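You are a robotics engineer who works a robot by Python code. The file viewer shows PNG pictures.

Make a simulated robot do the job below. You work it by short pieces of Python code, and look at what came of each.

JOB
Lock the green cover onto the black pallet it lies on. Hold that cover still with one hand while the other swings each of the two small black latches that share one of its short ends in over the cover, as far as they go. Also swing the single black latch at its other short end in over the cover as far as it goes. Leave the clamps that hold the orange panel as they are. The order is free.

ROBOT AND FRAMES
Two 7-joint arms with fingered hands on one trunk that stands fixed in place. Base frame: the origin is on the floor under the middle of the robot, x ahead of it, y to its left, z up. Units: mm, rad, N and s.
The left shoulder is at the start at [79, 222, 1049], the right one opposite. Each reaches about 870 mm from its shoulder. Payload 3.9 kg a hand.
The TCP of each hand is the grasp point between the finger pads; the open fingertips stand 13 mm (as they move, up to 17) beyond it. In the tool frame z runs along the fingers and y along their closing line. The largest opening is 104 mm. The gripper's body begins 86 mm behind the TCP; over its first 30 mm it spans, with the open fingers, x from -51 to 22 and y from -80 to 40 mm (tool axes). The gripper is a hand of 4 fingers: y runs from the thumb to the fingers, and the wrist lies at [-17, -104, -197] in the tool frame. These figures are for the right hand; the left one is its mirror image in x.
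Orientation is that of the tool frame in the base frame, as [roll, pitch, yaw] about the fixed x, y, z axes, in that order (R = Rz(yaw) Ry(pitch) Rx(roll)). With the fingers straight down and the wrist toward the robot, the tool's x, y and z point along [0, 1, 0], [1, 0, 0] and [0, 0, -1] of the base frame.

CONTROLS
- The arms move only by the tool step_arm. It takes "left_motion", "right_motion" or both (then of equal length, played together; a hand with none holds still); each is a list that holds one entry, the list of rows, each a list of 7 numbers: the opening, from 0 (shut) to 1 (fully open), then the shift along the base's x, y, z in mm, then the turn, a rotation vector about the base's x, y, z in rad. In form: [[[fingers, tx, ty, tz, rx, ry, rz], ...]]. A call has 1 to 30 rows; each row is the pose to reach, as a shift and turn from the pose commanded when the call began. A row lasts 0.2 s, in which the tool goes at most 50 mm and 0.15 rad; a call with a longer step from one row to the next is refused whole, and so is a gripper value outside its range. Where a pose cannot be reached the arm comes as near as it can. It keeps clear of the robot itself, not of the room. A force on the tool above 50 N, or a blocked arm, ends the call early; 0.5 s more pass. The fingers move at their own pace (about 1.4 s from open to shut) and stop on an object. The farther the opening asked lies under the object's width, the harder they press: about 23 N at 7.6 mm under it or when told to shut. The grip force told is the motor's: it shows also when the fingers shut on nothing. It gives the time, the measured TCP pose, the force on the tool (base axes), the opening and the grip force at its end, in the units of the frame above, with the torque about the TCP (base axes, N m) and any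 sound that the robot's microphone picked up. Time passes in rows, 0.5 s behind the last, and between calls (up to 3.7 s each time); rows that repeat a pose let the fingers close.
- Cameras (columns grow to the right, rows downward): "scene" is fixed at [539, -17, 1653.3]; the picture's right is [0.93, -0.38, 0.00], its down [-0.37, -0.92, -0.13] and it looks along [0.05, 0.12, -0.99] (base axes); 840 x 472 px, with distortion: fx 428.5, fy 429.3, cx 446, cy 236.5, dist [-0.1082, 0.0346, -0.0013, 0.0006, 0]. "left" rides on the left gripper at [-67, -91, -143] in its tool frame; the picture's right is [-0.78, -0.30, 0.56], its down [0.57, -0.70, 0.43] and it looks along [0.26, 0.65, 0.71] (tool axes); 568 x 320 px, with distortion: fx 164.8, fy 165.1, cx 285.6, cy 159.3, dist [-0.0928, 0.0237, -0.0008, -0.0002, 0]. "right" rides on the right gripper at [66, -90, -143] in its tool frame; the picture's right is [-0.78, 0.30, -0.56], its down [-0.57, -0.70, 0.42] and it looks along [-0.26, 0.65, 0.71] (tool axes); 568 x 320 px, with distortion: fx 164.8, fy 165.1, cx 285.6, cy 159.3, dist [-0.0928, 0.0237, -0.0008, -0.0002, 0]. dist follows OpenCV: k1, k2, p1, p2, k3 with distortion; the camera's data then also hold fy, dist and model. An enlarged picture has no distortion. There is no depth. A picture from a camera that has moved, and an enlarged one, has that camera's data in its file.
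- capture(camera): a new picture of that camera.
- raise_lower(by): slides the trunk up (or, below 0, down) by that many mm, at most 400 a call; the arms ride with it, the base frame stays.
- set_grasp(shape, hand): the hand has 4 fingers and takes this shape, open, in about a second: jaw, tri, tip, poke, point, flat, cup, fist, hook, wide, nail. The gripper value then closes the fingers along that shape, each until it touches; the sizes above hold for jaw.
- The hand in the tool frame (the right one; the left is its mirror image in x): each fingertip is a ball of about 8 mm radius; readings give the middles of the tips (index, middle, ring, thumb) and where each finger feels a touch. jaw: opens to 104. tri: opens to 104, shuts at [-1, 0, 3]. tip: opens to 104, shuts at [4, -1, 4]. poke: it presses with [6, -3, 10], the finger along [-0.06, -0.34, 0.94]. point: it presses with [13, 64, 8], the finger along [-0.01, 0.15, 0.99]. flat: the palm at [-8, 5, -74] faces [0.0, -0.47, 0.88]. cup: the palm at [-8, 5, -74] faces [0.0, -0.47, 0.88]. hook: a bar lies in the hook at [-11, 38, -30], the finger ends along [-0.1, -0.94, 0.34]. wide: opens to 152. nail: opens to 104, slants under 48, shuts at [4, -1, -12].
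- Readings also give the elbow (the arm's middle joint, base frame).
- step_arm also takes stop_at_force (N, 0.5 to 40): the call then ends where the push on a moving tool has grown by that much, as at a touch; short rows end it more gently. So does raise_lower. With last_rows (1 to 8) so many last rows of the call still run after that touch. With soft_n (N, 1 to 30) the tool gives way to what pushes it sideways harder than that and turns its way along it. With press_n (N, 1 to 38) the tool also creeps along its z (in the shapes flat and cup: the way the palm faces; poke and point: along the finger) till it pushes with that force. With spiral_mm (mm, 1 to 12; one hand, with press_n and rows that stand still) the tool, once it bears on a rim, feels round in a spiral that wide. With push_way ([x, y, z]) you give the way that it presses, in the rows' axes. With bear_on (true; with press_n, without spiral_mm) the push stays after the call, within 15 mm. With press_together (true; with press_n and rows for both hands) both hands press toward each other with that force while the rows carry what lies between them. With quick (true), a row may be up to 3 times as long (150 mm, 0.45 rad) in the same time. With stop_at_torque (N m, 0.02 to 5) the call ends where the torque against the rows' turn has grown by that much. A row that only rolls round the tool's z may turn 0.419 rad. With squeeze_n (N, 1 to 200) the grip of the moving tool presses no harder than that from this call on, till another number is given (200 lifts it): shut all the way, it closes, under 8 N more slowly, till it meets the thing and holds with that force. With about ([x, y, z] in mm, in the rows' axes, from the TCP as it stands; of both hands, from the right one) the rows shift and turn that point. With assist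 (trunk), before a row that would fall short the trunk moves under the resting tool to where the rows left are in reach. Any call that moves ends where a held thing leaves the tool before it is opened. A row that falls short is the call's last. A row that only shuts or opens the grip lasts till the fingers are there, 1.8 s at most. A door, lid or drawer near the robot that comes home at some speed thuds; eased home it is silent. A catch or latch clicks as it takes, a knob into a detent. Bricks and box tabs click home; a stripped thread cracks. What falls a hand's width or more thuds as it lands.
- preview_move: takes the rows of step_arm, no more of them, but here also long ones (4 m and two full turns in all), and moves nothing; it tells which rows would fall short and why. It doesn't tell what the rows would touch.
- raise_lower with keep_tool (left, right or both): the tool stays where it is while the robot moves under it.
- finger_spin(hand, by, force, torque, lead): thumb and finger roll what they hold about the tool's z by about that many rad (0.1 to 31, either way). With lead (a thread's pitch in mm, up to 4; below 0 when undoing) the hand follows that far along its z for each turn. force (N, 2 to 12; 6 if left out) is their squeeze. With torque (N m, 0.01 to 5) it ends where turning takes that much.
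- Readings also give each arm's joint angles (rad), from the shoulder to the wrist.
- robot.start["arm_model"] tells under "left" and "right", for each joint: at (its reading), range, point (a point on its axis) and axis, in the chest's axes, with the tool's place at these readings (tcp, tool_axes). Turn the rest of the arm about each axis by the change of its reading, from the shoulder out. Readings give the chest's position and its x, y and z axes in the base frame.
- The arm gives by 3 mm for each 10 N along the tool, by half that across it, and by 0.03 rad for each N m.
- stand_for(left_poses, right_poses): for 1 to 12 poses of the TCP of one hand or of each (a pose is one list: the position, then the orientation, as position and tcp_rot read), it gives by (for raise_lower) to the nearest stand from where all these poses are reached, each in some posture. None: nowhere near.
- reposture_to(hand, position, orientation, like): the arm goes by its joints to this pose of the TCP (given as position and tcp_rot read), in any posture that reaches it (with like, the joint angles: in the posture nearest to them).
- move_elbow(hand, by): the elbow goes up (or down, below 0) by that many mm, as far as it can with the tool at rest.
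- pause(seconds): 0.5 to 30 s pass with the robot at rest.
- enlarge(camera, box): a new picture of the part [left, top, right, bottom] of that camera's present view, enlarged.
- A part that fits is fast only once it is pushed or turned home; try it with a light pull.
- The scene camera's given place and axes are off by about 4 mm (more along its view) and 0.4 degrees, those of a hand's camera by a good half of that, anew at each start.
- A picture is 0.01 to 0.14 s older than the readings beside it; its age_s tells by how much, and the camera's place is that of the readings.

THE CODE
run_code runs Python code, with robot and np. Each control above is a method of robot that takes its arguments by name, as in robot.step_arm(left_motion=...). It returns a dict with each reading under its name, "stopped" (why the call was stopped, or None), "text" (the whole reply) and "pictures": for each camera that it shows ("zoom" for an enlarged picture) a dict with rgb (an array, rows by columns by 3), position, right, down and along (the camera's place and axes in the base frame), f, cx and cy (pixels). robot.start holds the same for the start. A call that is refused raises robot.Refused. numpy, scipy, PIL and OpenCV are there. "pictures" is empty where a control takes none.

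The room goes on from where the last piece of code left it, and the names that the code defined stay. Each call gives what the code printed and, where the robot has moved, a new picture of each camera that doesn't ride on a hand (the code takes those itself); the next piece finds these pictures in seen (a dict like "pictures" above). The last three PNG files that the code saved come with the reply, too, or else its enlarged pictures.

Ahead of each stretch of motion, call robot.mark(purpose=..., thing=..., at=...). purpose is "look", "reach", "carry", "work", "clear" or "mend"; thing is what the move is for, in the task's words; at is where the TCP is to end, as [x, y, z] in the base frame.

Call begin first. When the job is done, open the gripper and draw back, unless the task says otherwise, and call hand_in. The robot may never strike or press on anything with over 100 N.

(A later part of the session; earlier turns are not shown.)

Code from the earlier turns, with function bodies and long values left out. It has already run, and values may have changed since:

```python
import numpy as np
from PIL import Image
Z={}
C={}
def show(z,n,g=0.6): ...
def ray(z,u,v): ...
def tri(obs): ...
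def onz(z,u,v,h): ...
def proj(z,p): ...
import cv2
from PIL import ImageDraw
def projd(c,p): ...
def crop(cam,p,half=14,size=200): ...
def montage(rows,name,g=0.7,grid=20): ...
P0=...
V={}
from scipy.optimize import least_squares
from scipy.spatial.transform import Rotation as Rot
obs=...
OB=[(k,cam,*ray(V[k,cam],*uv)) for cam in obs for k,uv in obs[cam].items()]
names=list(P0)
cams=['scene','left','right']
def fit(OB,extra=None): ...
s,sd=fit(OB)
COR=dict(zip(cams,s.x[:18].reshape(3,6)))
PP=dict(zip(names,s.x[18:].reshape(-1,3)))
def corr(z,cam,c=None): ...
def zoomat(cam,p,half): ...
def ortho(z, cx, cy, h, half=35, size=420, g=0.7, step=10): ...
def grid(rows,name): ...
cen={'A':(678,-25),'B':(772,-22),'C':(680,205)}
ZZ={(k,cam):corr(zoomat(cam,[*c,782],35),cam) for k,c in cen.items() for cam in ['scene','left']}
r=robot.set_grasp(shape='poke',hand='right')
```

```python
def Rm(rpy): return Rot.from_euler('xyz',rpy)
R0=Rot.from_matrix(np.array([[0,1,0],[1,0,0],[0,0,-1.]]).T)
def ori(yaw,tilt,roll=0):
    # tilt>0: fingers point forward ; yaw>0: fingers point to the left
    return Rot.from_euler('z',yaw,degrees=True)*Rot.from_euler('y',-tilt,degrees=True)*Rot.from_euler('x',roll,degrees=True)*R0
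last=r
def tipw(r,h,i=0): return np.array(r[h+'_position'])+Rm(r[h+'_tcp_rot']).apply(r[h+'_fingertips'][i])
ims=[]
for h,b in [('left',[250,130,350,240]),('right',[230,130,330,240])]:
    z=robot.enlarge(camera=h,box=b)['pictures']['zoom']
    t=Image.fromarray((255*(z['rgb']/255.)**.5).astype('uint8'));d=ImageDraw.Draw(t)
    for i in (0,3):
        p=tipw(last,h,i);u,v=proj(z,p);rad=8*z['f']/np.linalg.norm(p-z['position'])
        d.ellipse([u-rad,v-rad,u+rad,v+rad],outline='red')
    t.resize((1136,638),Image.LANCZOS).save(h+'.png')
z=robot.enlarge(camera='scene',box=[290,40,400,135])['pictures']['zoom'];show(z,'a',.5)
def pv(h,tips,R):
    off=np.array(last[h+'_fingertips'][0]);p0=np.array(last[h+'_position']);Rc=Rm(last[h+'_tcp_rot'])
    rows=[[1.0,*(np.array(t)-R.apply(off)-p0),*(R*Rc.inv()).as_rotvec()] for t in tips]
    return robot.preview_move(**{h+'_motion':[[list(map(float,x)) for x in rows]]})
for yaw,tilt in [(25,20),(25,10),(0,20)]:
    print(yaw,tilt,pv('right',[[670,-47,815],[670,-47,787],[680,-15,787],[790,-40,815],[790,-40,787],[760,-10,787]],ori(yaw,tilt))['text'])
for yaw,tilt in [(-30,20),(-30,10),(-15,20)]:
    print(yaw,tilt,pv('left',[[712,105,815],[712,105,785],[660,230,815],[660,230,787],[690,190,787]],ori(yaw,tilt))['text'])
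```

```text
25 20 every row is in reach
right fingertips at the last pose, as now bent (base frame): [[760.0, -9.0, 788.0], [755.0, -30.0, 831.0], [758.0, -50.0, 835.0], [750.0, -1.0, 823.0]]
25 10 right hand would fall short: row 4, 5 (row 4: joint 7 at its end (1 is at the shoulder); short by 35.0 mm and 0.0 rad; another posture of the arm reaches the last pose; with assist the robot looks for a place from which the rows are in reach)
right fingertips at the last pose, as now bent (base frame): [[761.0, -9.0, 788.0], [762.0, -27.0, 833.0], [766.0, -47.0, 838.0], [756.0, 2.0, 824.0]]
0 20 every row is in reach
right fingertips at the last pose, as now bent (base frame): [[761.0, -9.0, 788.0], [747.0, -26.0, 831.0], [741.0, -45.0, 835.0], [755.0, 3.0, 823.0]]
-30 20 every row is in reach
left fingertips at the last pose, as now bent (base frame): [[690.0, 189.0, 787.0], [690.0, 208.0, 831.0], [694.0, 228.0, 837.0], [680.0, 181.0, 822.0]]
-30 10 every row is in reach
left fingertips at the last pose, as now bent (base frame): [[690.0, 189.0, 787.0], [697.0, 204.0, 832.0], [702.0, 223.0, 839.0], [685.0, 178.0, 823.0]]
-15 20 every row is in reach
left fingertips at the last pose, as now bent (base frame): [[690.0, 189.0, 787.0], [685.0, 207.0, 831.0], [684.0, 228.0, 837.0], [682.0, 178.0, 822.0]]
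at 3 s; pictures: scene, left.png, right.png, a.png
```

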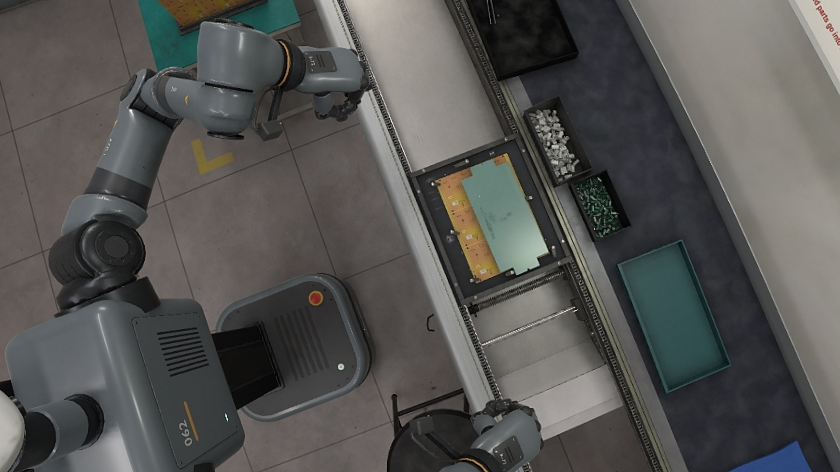

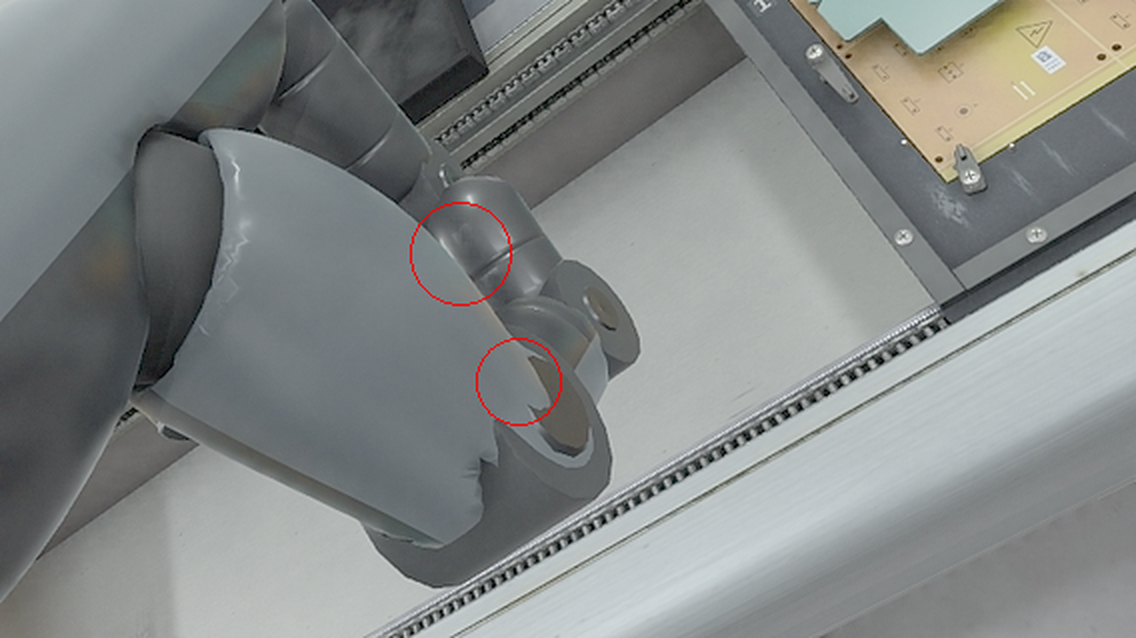

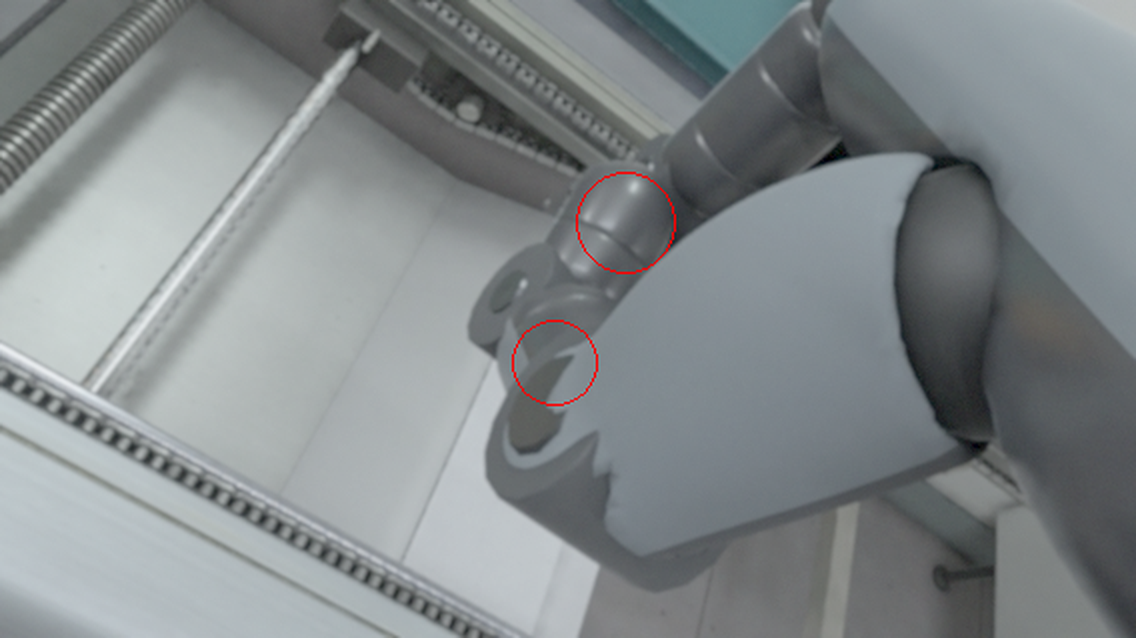

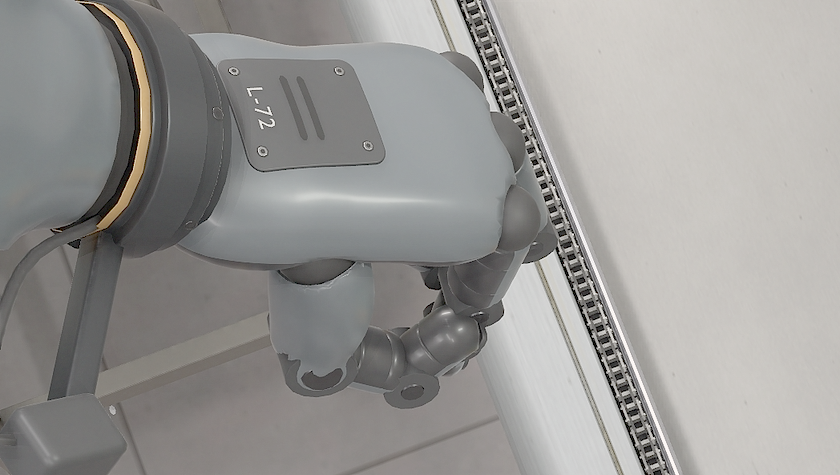

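```python
def short(r,hs=('left','right')):
    print('t',r['time_s'],'stopped:',r['stopped'])
    for h in hs:
        print(h,'tcp',r[h+'_position'],'rot',r[h+'_tcp_rot'],'F',r[h+'_wrist_force'],'tip',tipw(r,h).round(1),'off',r[h+'_fingertips'][0])
    for l in r['text'].split('\n'):
        k=l.split(':')[0]
        if not any(k.endswith(e) for e in('position','tcp_rot','wrist_force','ft_torque','grip_width','grip_force','shape','fingertips','joint angles','elbow','time_s','axes')) and not k.startswith('trunk travel'): print('   >',l)
def path_rows(h,pts,R1,n,off=None,rot_end=0.85):
    """smooth path of the fingertip through pts, turning to R1 on the way"""
    from scipy.interpolate import PchipInterpolator
    off=np.array(last[h+'_fingertips'][0] if off is None else off,float)
    p0=np.array(last[h+'_position']);Rc=Rm(last[h+'_tcp_rot'])
    if R1 is None:R1=Rc
    P=np.array([p0+Rc.apply(off)]+[list(p) for p in pts],float)
    sdist=np.r_[0,np.cumsum(np.linalg.norm(np.diff(P,axis=0),axis=1))]
    f=PchipInterpolator(sdist/sdist[-1],P);rv=(R1*Rc.inv()).as_rotvec();rows=[]
    for i in range(1,n+1):
        t=i/n;e=.5-.5*np.cos(np.pi*t);er=.5-.5*np.cos(np.pi*min(1,t/rot_end))
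        R=Rot.from_rotvec(rv*er)*Rc
        rows.append([1.0,*map(float,f(e)-R.apply(off)-p0),*map(float,rv*er)])
    return rows
RL=ori(-30,20)
rows=path_rows('left',[[700,118,840],[714,100,797]],RL,14)
print(np.linalg.norm(np.diff(np.r_[np.zeros((1,7)),rows][:,1:4],axis=0),axis=1).round(0))
pr=robot.preview_move(left_motion=[rows]);print(pr['text'])
if 'every row is in reach' in pr['text']:
    robot.mark(purpose='reach',thing='green cover',at=[float(x) for x in np.array(last['left_position'])+rows[-1][1:4]])
    last=robot.step_arm(left_motion=[rows]);short(last)
    for c in ['left','right']:
        z=robot.capture(camera=c)['pictures'][c];C[c]=z
        Image.fromarray(z['rgb']).resize((1136,640),Image.LANCZOS).save(c+'.png')
```

```text
[ 6. 16. 26. 33. 38. 41. 41. 40. 37. 32. 26. 22. 14.  5.]
every row is in reach
left fingertips at the last pose, as now bent (base frame): [[714.0, 99.0, 797.0], [714.0, 118.0, 841.0], [718.0, 138.0, 847.0], [704.0, 91.0, 832.0]]
t 6.4 stopped: None
left tcp [725.6, 98.5, 798.0] rot [2.796, 0.001, 1.048] F [-0.9, 0.0, 0.5] tip [715.3  98.  796.3] off [-5.6, -8.7, -1.3]
right tcp [558.5, -226.6, 964.8] rot [-3.141, 0.001, 1.571] F [0.2, 0.0, 0.3] tip [ 558.1 -219.1  962.1] off [7.5, -0.4, 2.7]
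   > left joints allow a turn about the tool's z of: [1.396, -2.443]
at 6 s; pictures: scene, left.png, right.png
```

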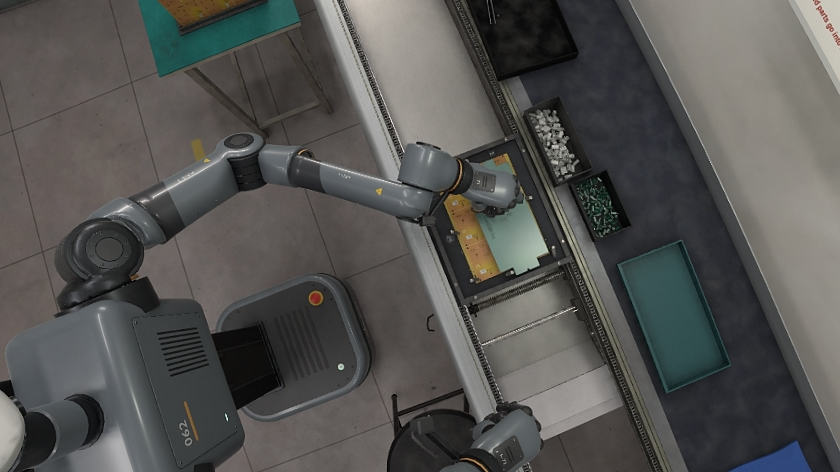

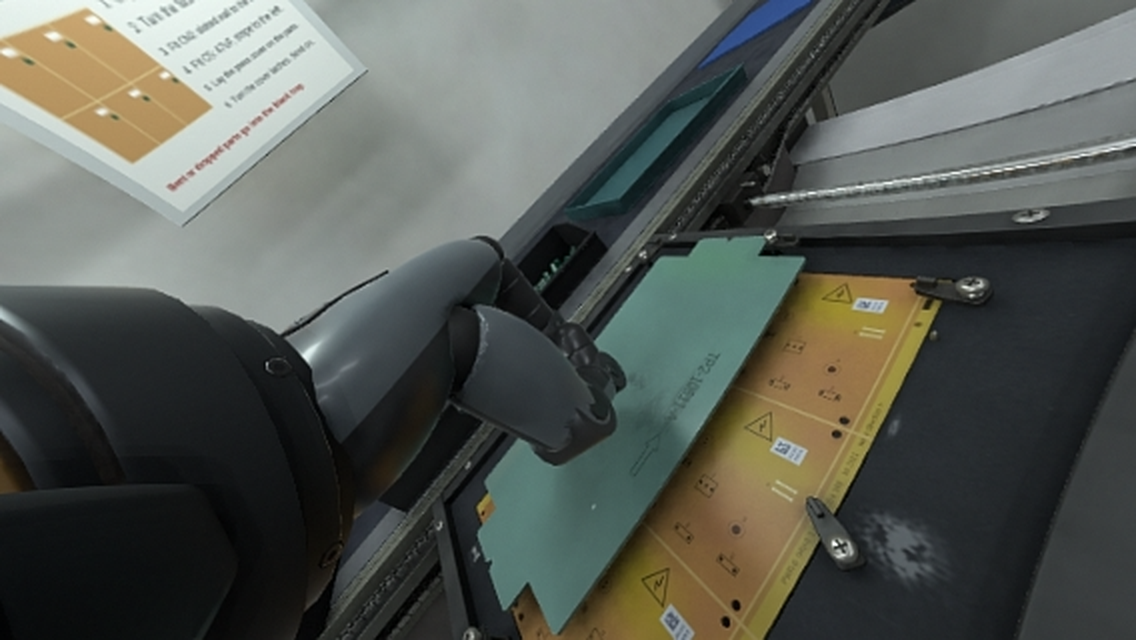

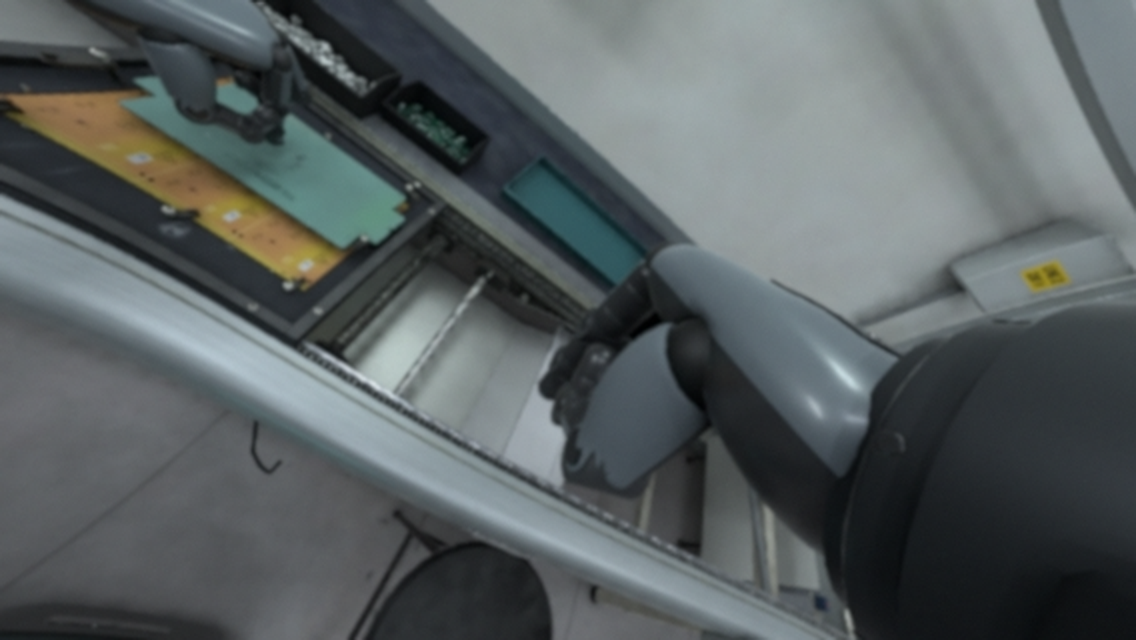

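```python
print(last['text'])
C['scene']=seen['scene']
z=robot.enlarge(camera='right',box=[60,10,170,90])['pictures']['zoom'];z=corr(z,'right')
t=Image.fromarray((255*(z['rgb']/255.)**.5).astype('uint8'));d=ImageDraw.Draw(t)
for i in range(4):
    p=tipw(last,'left',i);u,v=proj(z,p);rad=8*z['f']/np.linalg.norm(p-z['position'])
    d.ellipse([u-rad,v-rad,u+rad,v+rad],outline='red')
t.resize((1136,638),Image.LANCZOS).save('a.png')
z=robot.enlarge(camera='right',box=[230,130,330,240])['pictures']['zoom']
t=Image.fromarray((255*(z['rgb']/255.)**.5).astype('uint8'));d=ImageDraw.Draw(t)
for i in (0,3):
    p=tipw(last,'right',i);u,v=proj(z,p);rad=8*z['f']/np.linalg.norm(p-z['position'])
    d.ellipse([u-rad,v-rad,u+rad,v+rad],outline='red')
t.resize((1136,638),Image.LANCZOS).save('b.png')
for k in names:
    try: V[k,'left2']=crop('left',PP[k],half=14)
    except Exception as e: print(k,e);V[k,'left2']={'rgb':np.zeros((200,200,3),'uint8')}
montage([[V[k,'left2'] for k in names]],'m2')
```

```text
time_s: 6.4
left_position: [725.6, 98.5, 798.0]
left_tcp_rot: [2.796, 0.001, 1.048]
left_wrist_force: [-0.9, 0.0, 0.5]
left_ft_torque: [-0.03, -0.02, -0.01]
left_grip_width: 0.0
left_grip_force: 0.0
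left_shape: poke
left_fingertips: [[-5.6, -8.7, -1.3], [10.8, -3.0, -44.9], [30.1, -7.2, -52.7], [-18.4, -2.4, -34.2]]
left_joint angles: [0.696, 0.614, -0.614, 1.571, 0.684, -0.81, 0.258]
left_elbow: [281.3, 349.7, 882.6]
right_position: [558.5, -226.6, 964.8]
right_tcp_rot: [-3.141, 0.001, 1.571]
right_wrist_force: [0.2, 0.0, 0.3]
right_ft_torque: [0.02, 0.0, 0.05]
right_grip_width: 0.1
right_grip_force: 0.1
right_shape: poke
right_fingertips: [[7.5, -0.4, 2.7], [-11.6, -4.6, -44.4], [-29.8, -6.8, -54.0], [7.4, -4.0, -40.5]]
right_joint angles: [0.942, 1.374, -0.515, 1.868, -1.874, 1.419, -2.475]
right_elbow: [223.0, -476.8, 1065.5]
left joints allow a turn about the tool's z of: [1.396, -2.443]
trunk travel left (down, up): [-500.0, 440.0]
chest position: [1.7, 0.5, 1045.6]
chest axes: [[1.0, 0.0, -0.0002], [0.0, 1.0, 0.0], [0.0002, 0.0, 1.0]]
cl2 573 is not a number from 0 to 320
at 6 s; pictures: a.png, b.png, m2.png
```

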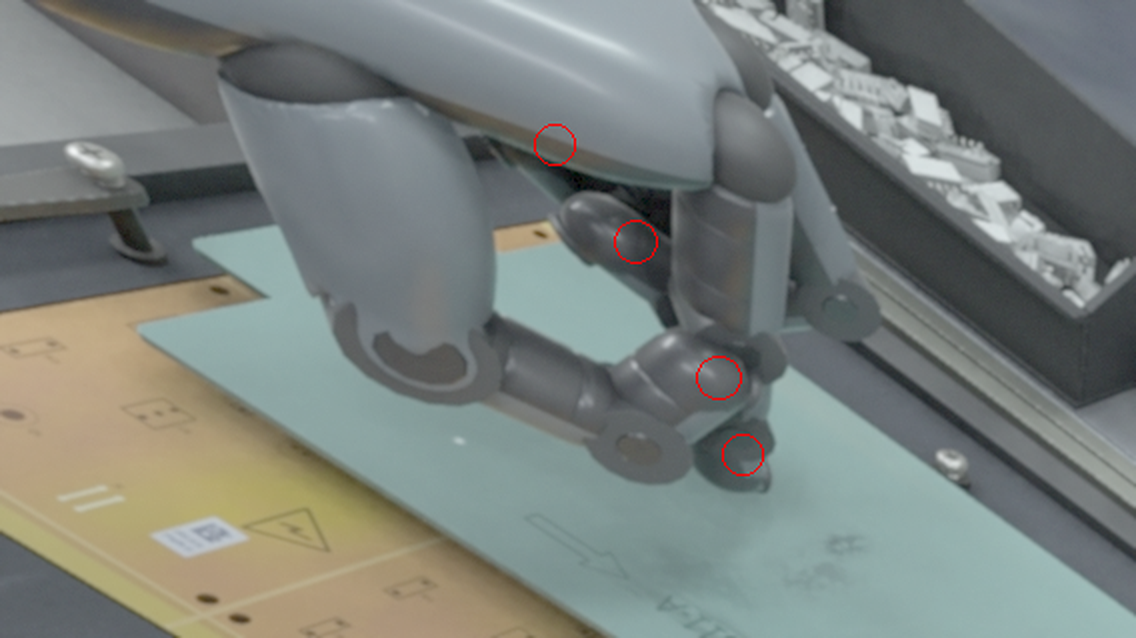

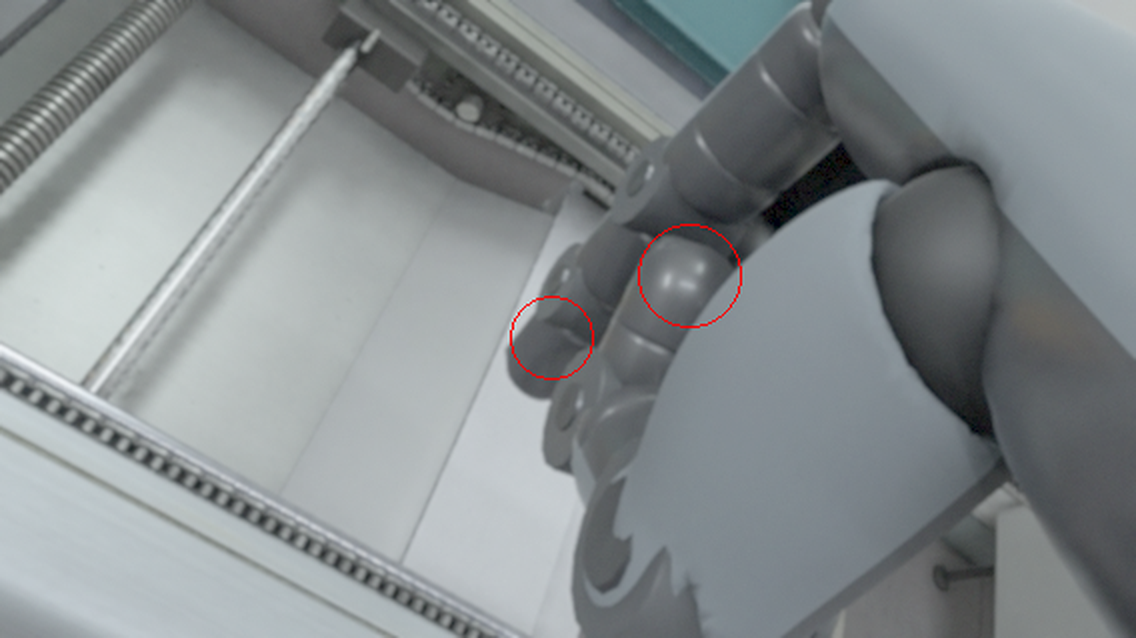

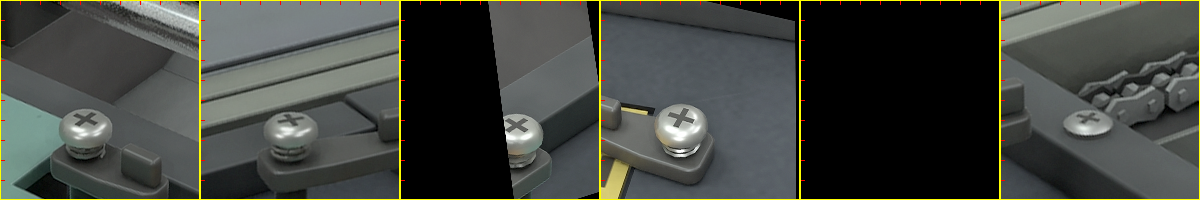

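```python
# generalised fit: hand camera errors fixed in the camera's own axes
def camaxes(c): return np.array([c['right'],c['down'],c['along']]).T
AX0={c:camaxes(v) for c,v in [('scene',Z['top']),('left',Z['L1']),('right',Z['R1'])]}
OB2=[(k,cam,o,d,AX0[cam],0) for k,cam,o,d in OB]
for k,uv in {'A':(85,119),'B':(91,120),'Cs':(117,125),'cl1':(81,118),'fs':(89,118)}.items():
    OB2.append((k,'left',*ray(V[k,'left2'],*uv),camaxes(C['left']),1))
def fit2(OB2,zprior=None):
    nv=max(o[5] for o in OB2)
    def res(x):
        r=[];cx=x[:18].reshape(3,6);P=dict(zip(names,x[18:36].reshape(-1,3)));vw=np.r_[np.zeros(6),x[36:]].reshape(-1,6)
        for k,cam,o,d,ax,vi in OB2:
            i=cams.index(cam);o2=o+ax@cx[i,:3]+vw[vi,:3];d2=Rot.from_rotvec(ax@cx[i,3:]+vw[vi,3:]).apply(d)
            r+=list(np.cross(P[k]-o2,d2)/0.25)
        r+=list(cx[0,:3]/[3,3,5])+list(cx[0,3:]/0.005)
        for i in(1,2): r+=list(cx[i,:3]/2)+list(cx[i,3:]/0.0035)
        r+=list((vw[1:,:3]/.3).ravel())+list((vw[1:,3:]/.001).ravel())
        r+=[(P['A'][2]-P['B'][2])/.2,(P['A'][2]-P['Cs'][2])/.3,(P['cl1'][2]-P['cl2'][2])/.3]
        if zprior: r+=[(P['A'][2]-zprior[0])/zprior[1]]
        return np.array(r)
    x0=np.r_[np.zeros(18),np.array([PP[k] for k in names],float).ravel(),np.zeros(6*nv)]
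    sc=[1,1,1,.002,.002,.002]
    s=least_squares(res,x0,x_scale=np.r_[np.tile(sc,3),np.ones(18),np.tile(sc,nv)])
    sd=np.sqrt(np.diag(np.linalg.inv(s.jac.T@s.jac)))
    print('cost',s.cost);print(s.x[:18].reshape(3,6))
    for k,p,e in zip(names,s.x[18:36].reshape(-1,3),sd[18:36].reshape(-1,3)):print(k,p.round(1),e.round(1))
    return s
s2=fit2(OB2)
def corr2(z,cam,s_=None):
    s_=s2 if s_ is None else s_
    c=s_.x[:18].reshape(3,6)[cams.index(cam)];ax=camaxes(z)
    return corr(z,cam,np.r_[ax@c[:3],ax@c[3:]])
zr=corr2(robot.enlarge(camera='right',box=[60,10,170,90])['pictures']['zoom'],'right')
zl=corr2(robot.enlarge(camera='left',box=[250,130,350,240])['pictures']['zoom'],'left')
print('thumb distal cap',tri([(zr,640/2,448/2),(zl,598/2,305/2)]))
print('thumb prox cap',tri([(zr,420/2,365/2),(zl,560/2,410/2)]))
```

```text
cost 11.189736446576111
[[ 1.6917  0.1721  2.427  -0.0032  0.0069 -0.0026]
 [-2.3934  0.3959  0.2746 -0.0053 -0.0003  0.0055]
 [-0.1931 -2.0821  5.0304  0.0011  0.0037  0.0012]]
A [687.  -31.2 782.1] [1.2 1.3 1.6]
B [786.5 -16.3 782. ] [1.4 1.4 1.6]
Cs [690.4 218.8 782.2] [1.3 1.4 1.6]
cl1 [605.3 -15.3 767.5] [1.1 1.2 1.7]
cl2 [606.4 203.1 767.5] [1.2 1.3 1.7]
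fs [788.9 -51.8 767.2] [1.4 1.4 1.7]
thumb distal cap (array([684.3,  87.9, 816.7]), [np.float64(0.3), np.float64(0.3)])
thumb prox cap (array([658.6, 104.6, 832.1]), [np.float64(0.1), np.float64(0.1)])
at 6 s; pictures: 065_zoom.png, 066_zoom.png
```

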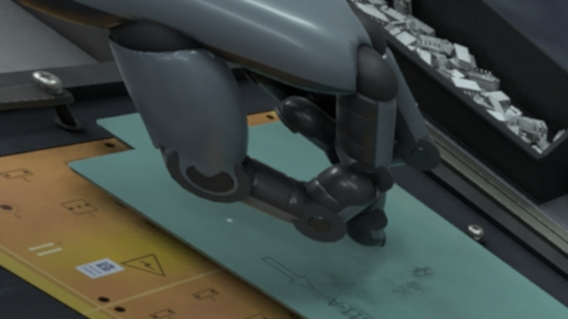

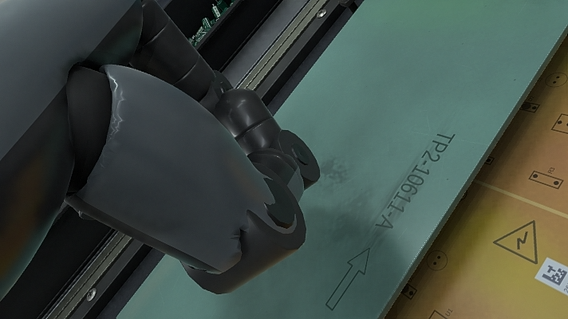

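```python
robot.mark(purpose='work',thing='green cover',at=[725.6,98.5,783])
last=robot.step_arm(left_motion=[[[1.0,0,0,0,0,0,0]]*3],press_n=8,push_way=[0,0,-1],bear_on=True)
print(last['text']);short(last)
z=corr2(robot.enlarge(camera='right',box=[60,10,170,90])['pictures']['zoom'],'right')
t=Image.fromarray((255*(z['rgb']/255.)**.5).astype('uint8'));d=ImageDraw.Draw(t)
for i in range(4):
    p=tipw(last,'left',i);u,v=proj(z,p);rad=8*z['f']/np.linalg.norm(p-z['position'])
    d.ellipse([u-rad,v-rad,u+rad,v+rad],outline='red')
t.resize((1136,638),Image.LANCZOS).save('a.png')
for c in ['left','right']: C[c]=robot.capture(camera=c)['pictures'][c]
for k in names:
    try: V[k,'left3']=crop('left',PP[k],half=14)
    except Exception as e: print(k,e);V[k,'left3']={'rgb':np.zeros((200,200,3),'uint8')}
montage([[V[k,'left3'] for k in names]],'m2')
Image.fromarray(C['left']['rgb']).resize((1136,640),Image.LANCZOS).save('left.png')
```

```text
time_s: 7.3
left_position: [725.4, 99.4, 789.5]
left_tcp_rot: [2.799, 0.001, 1.051]
left_wrist_force: [-0.8, 0.4, 0.6]
left_mean force: [-0.18, -0.19, -0.1]
left_still pressing with: 8
left_ft_torque: [-0.02, 0.02, 0.03]
left_grip_width: 0.0
left_grip_force: 0.1
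left_shape: poke
left_fingertips: [[-5.6, -8.7, -1.3], [10.8, -3.0, -44.9], [30.1, -7.2, -52.7], [-18.4, -2.4, -34.2]]
left_joint angles: [0.688, 0.607, -0.62, 1.555, 0.677, -0.791, 0.251]
left_elbow: [279.0, 349.7, 880.7]
right_position: [558.5, -226.6, 964.7]
right_tcp_rot: [-3.141, 0.001, 1.571]
right_wrist_force: [-0.2, -0.5, -0.4]
right_mean force: [-0.27, 0.28, -0.03]
right_ft_torque: [-0.03, 0.04, -0.02]
right_grip_width: 0.1
right_grip_force: 0.0
right_shape: poke
right_fingertips: [[7.5, -0.4, 2.7], [-11.6, -4.6, -44.4], [-29.8, -6.8, -54.0], [7.4, -4.0, -40.5]]
right_joint angles: [0.942, 1.374, -0.515, 1.868, -1.874, 1.419, -2.475]
right_elbow: [223.0, -476.8, 1065.5]
left joints allow a turn about the tool's z of: [1.396, -2.443]
trunk travel left (down, up): [-500.0, 440.0]
chest position: [1.7, 0.5, 1045.6]
chest axes: [[1.0, 0.0, -0.0002], [0.0, 1.0, 0.0], [0.0002, 0.0, 1.0]]
t 7.3 stopped: None
left tcp [725.4, 99.4, 789.5] rot [2.799, 0.001, 1.051] F [-0.8, 0.4, 0.6] tip [715.1  98.8 787.8] off [-5.6, -8.7, -1.3]
right tcp [558.5, -226.6, 964.7] rot [-3.141, 0.001, 1.571] F [-0.2, -0.5, -0.4] tip [ 558.1 -219.1  962. ] off [7.5, -0.4, 2.7]
   > left_mean force: [-0.18, -0.19, -0.1]
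   > left_still pressing with: 8
   > right_mean force: [-0.27, 0.28, -0.03]
   > left joints allow a turn about the tool's z of: [1.396, -2.443]
cl2 652 is not a number from 0 to 320
at 7 s; pictures: scene, a.png, m2.png, left.png
```

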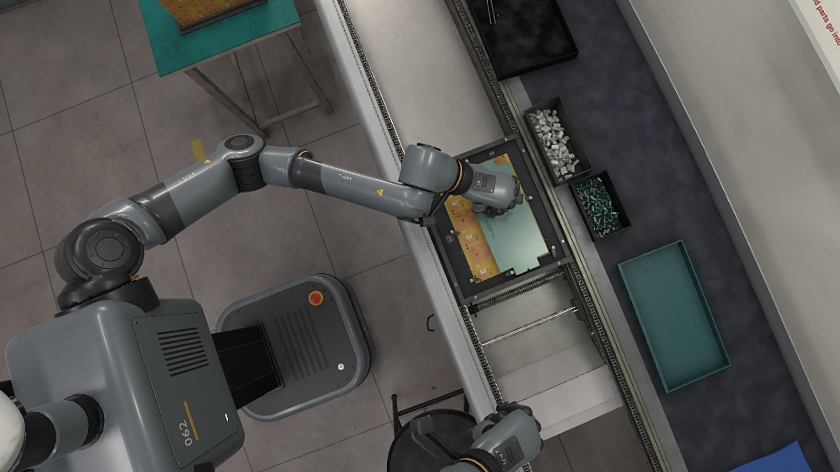

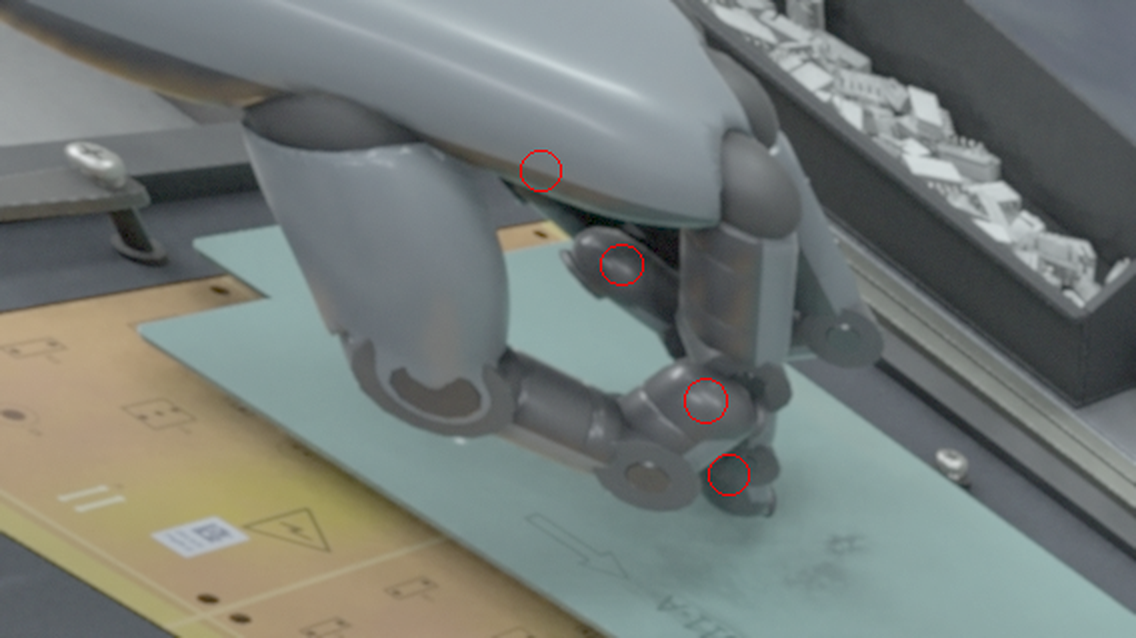

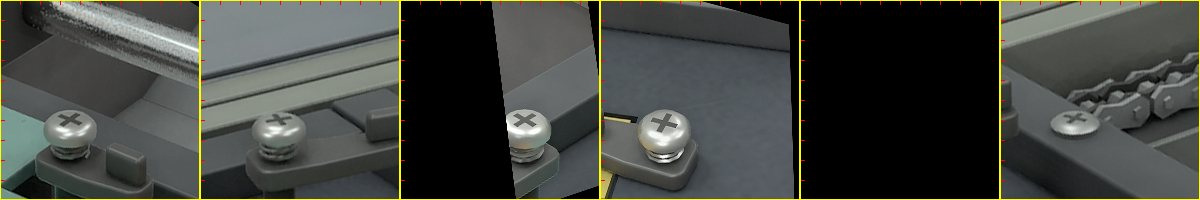

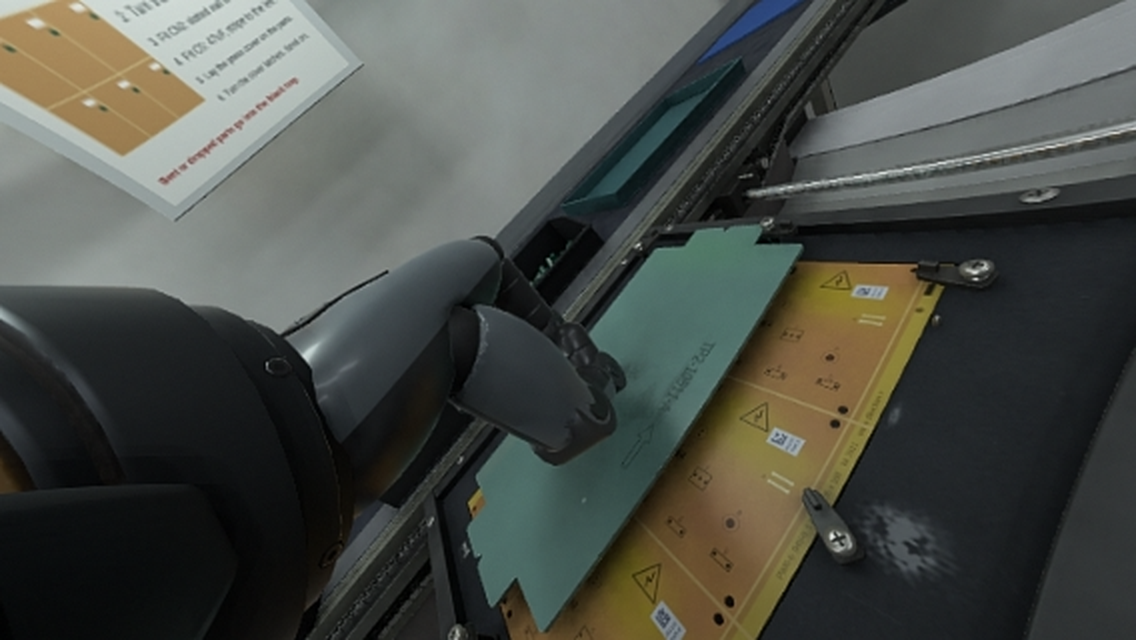

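```python
last=robot.step_arm(left_motion=[[[1.0,0,0,0,0,0,0]]*6],press_n=8,push_way=[0,0,-1],bear_on=True)
short(last,('left',));print(last['left_fingertips'],last['left_ft_torque'])
z=corr2(robot.enlarge(camera='right',box=[60,10,170,90])['pictures']['zoom'],'right')
t=Image.fromarray((255*(z['rgb']/255.)**.5).astype('uint8'));d=ImageDraw.Draw(t)
for i in range(4):
    p=tipw(last,'left',i);u,v=proj(z,p);rad=8*z['f']/np.linalg.norm(p-z['position'])
    d.ellipse([u-rad,v-rad,u+rad,v+rad],outline='red')
t.resize((1136,638),Image.LANCZOS).save('a.png')
for c in ['left','right']: C[c]=robot.capture(camera=c)['pictures'][c]
for k in names:
    try: V[k,'left4']=crop('left',PP[k],half=14)
    except Exception as e: V[k,'left4']={'rgb':np.zeros((200,200,3),'uint8')}
montage([[V[k,'left4'] for k in names]],'m2')
```

```text
t 9.0 stopped: None
left tcp [724.7, 98.4, 783.9] rot [2.788, -0.001, 1.051] F [-2.0, 0.5, 7.3] tip [727.7  88.4 781.6] off [-7.2, 6.3, 4.8]
   > left_mean force: [-0.26, 0.67, 5.42]
   > left_still pressing with: 8
   > left_touch: [[-10.9, 8.5, 12.9], -, -, -]
   > right_mean force: [0.19, 0.36, -0.03]
   > left joints allow a turn about the tool's z of: [1.396, -2.443]
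[[-7.2, 6.3, 4.8], [10.8, -3.0, -44.9], [30.1, -7.2, -52.7], [-8.6, -3.3, -39.2]] [-0.08, 0.01, -0.03]
at 9 s; pictures: scene, a.png, m2.png
```

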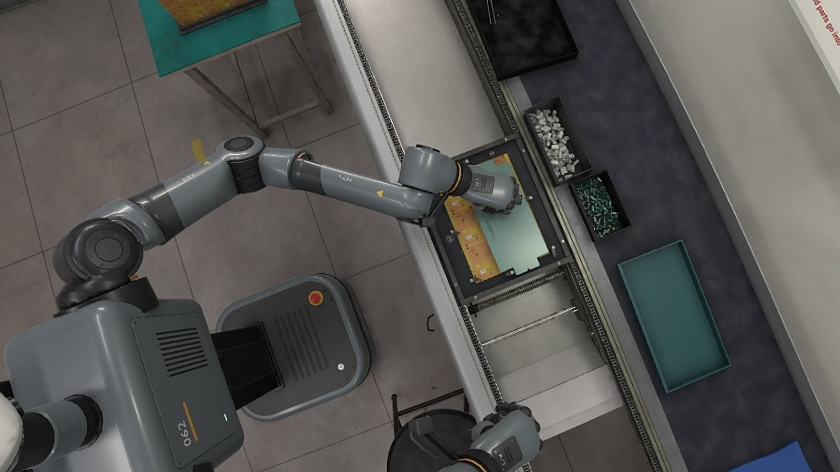

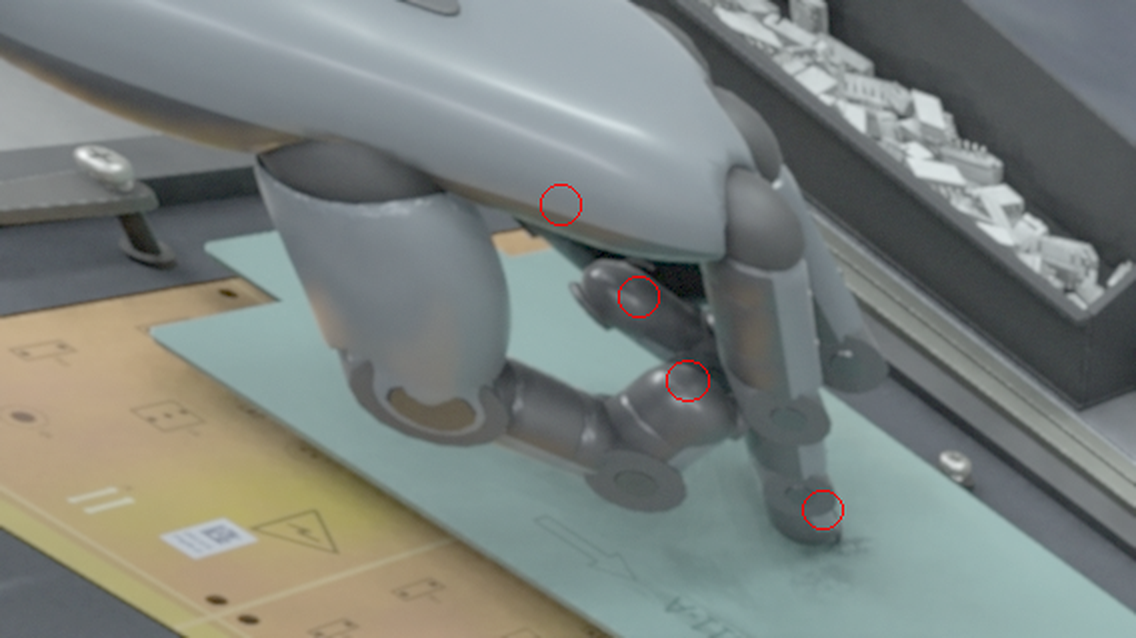

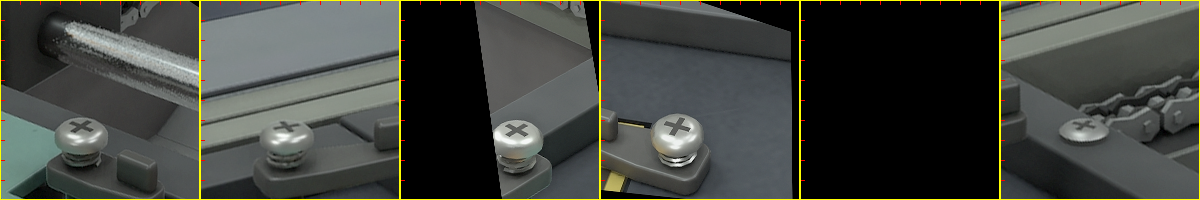

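```python
short(last)
print('touch',np.array(last['left_position'])+Rm(last['left_tcp_rot']).apply([-10.9,8.5,12.9]))
for vi,(tag,dd) in enumerate([('left3',{'A':(70,119),'B':(79,120),'Cs':(124,121),'cl1':(64,122),'fs':(75,119)}),('left4',{'A':(81,127),'B':(87,127),'Cs':(117,130),'cl1':(77,125),'fs':(85,125)})]):
    for k,uv in dd.items():
        OB2.append((k,'left',*ray(V[k,tag],*uv),camaxes(C['left']),2+vi))
s2=fit2(OB2,zprior=(783.8,0.8))
print(s2.x[36:].reshape(-1,6))
C['scene']=seen['scene']
z=robot.enlarge(camera='scene',box=[490,238,570,283])['pictures']['zoom']
a=z['rgb'].astype(float);b=Z['bot']['rgb'].astype(float)
Image.fromarray(np.vstack([(255*(a/255)**.6),np.clip(128+(a-b)*2,0,255)]).astype('uint8')).save('a.png')
```

```text
t 9.0 stopped: None
left tcp [724.7, 98.4, 783.9] rot [2.788, -0.001, 1.051] F [-2.0, 0.5, 7.3] tip [727.7  88.4 781.6] off [-7.2, 6.3, 4.8]
right tcp [557.4, -226.9, 966.3] rot [-3.141, 0.001, 1.571] F [0.1, 0.0, -0.2] tip [ 557.  -219.4  963.6] off [7.5, -0.4, 2.7]
   > left_mean force: [-0.26, 0.67, 5.42]
   > left_still pressing with: 8
   > left_touch: [[-10.9, 8.5, 12.9], -, -, -]
   > right_mean force: [0.19, 0.36, -0.03]
   > left joints allow a turn about the tool's z of: [1.396, -2.443]
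touch [730.0883  82.7681 774.7305]
cost 25.705315572394834
[[ 2.1668  0.1151  1.5215 -0.0025  0.0078 -0.0028]
 [-3.3314 -1.1812 -0.0481 -0.0053 -0.0011  0.0058]
 [ 0.5685 -3.1897  5.1587  0.0021  0.004   0.0018]]
A [688.3 -31.1 783.4] [1.1 1.2 0.7]
B [787.8 -16.2 783.3] [1.3 1.3 0.7]
Cs [691.8 218.9 783.5] [1.2 1.3 0.8]
cl1 [606.7 -15.2 768.8] [1.  1.1 0.8]
cl2 [607.8 203.2 768.9] [1.1 1.2 0.8]
fs [790.2 -51.7 768.5] [1.3 1.3 0.8]
[[ 0.6037  0.0559 -0.1729  0.0003 -0.0004  0.0005]
 [-0.887  -0.2019  0.1058 -0.0005  0.0007 -0.0012]
 [ 0.292  -0.0835  0.3032 -0.0003 -0.0006  0.0001]]
at 9 s; pictures: a.png
```

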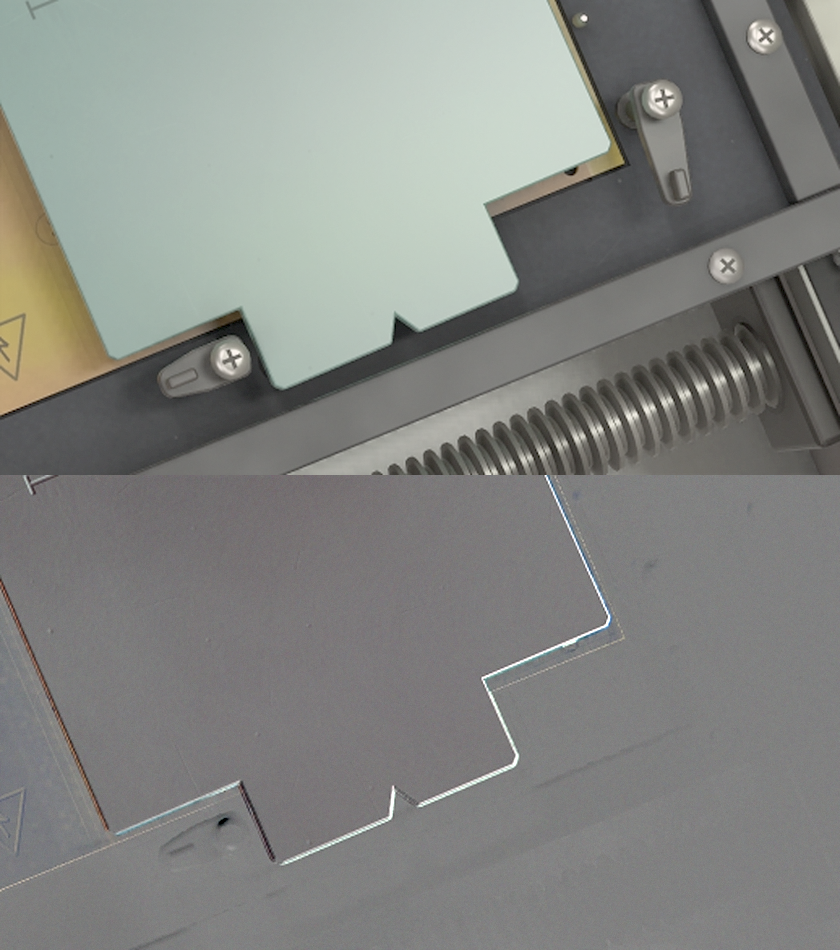

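```python
PP=dict(zip(names,s2.x[18:36].reshape(-1,3)))
RR=ori(15,20)
rows=path_rows('right',[[668,-62,836],[678,-47,799]],RR,12)
print(np.linalg.norm(np.diff(np.r_[np.zeros((1,7)),rows][:,1:4],axis=0),axis=1).round(0))
pr=robot.preview_move(right_motion=[rows]);print(pr['text'])
print(pv('right',[[678,-47,799],[678,-47,784],[679,-19,784],[795,-40,800],[795,-40,784],[768,-20,784]],RR)['text'])
if 'every row is in reach' in pr['text']:
    robot.mark(purpose='reach',thing='near small black latch',at=[float(x) for x in np.array(last['right_position'])+rows[-1][1:4]])
    last=robot.step_arm(right_motion=[rows]);short(last)
    for c in ['left','right']: C[c]=robot.capture(camera=c)['pictures'][c]
    C['scene']=robot.capture(camera='scene')['pictures']['scene']
    def look(p,half=35,size=500,cs=('scene','left','right'),h='right',name='a',g=0.6):
        out=[];VV={}
        for cam in cs:
            try: v=crop(cam,p,half=half,size=size)
            except Exception as e: print(cam,e);continue
            ax=camaxes(C[cam]);c=s2.x[:18].reshape(3,6)[cams.index(cam)]
            v=corr(v,cam,np.r_[ax@c[:3],ax@c[3:]]);VV[cam]=v
            t=Image.fromarray((255*(v['rgb']/255.)**g).astype('uint8'));d=ImageDraw.Draw(t)
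            q=tipw(last,h);u,w=proj(v,q);rad=8*v['f']/np.linalg.norm(q-v['position'])
            d.ellipse([u-rad,w-rad,u+rad,w+rad],outline='red')
            for k in('A','B','Cs'):
                u,w=proj(v,PP[k]);d.ellipse([u-2,w-2,u+2,w+2],fill='lime')
            out.append(t)
        grid([out],name);return VV
    VV=look([680,-38,790])
    Image.fromarray(C['right']['rgb']).resize((1136,640),Image.LANCZOS).save('right.png')
    Image.fromarray(C['left']['rgb']).resize((1136,640),Image.LANCZOS).save('left.png')
```

```text
[ 6. 16. 25. 31. 34. 36. 34. 31. 26. 21. 14.  5.]
every row is in reach
right fingertips at the last pose, as now bent (base frame): [[680.0, -47.0, 798.0], [665.0, -69.0, 842.0], [664.0, -89.0, 849.0], [662.0, -52.0, 837.0]]
every row is in reach
right fingertips at the last pose, as now bent (base frame): [[770.0, -20.0, 783.0], [755.0, -42.0, 827.0], [754.0, -62.0, 834.0], [752.0, -25.0, 822.0]]
t 11.9 stopped: None
left tcp [724.4, 97.7, 784.6] rot [2.788, 0.002, 1.048] F [-1.9, 1.0, 7.7] tip [719.8  93.9 782.1] off [-5.6, -2.8, 1.6]
right tcp [681.6, -54.7, 801.7] rot [2.791, -0.005, 1.833] F [0.0, -1.2, -0.2] tip [680.2 -47.3 799.1] off [7.5, -0.4, 2.7]
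   > left_still pressing with: 8
   > left_touch: [[-11.3, -1.5, 9.8], -, -, -]
   > right joints allow a turn about the tool's z of: [2.618, -0.349]
at 12 s; pictures: scene, a.png, right.png, left.png
```

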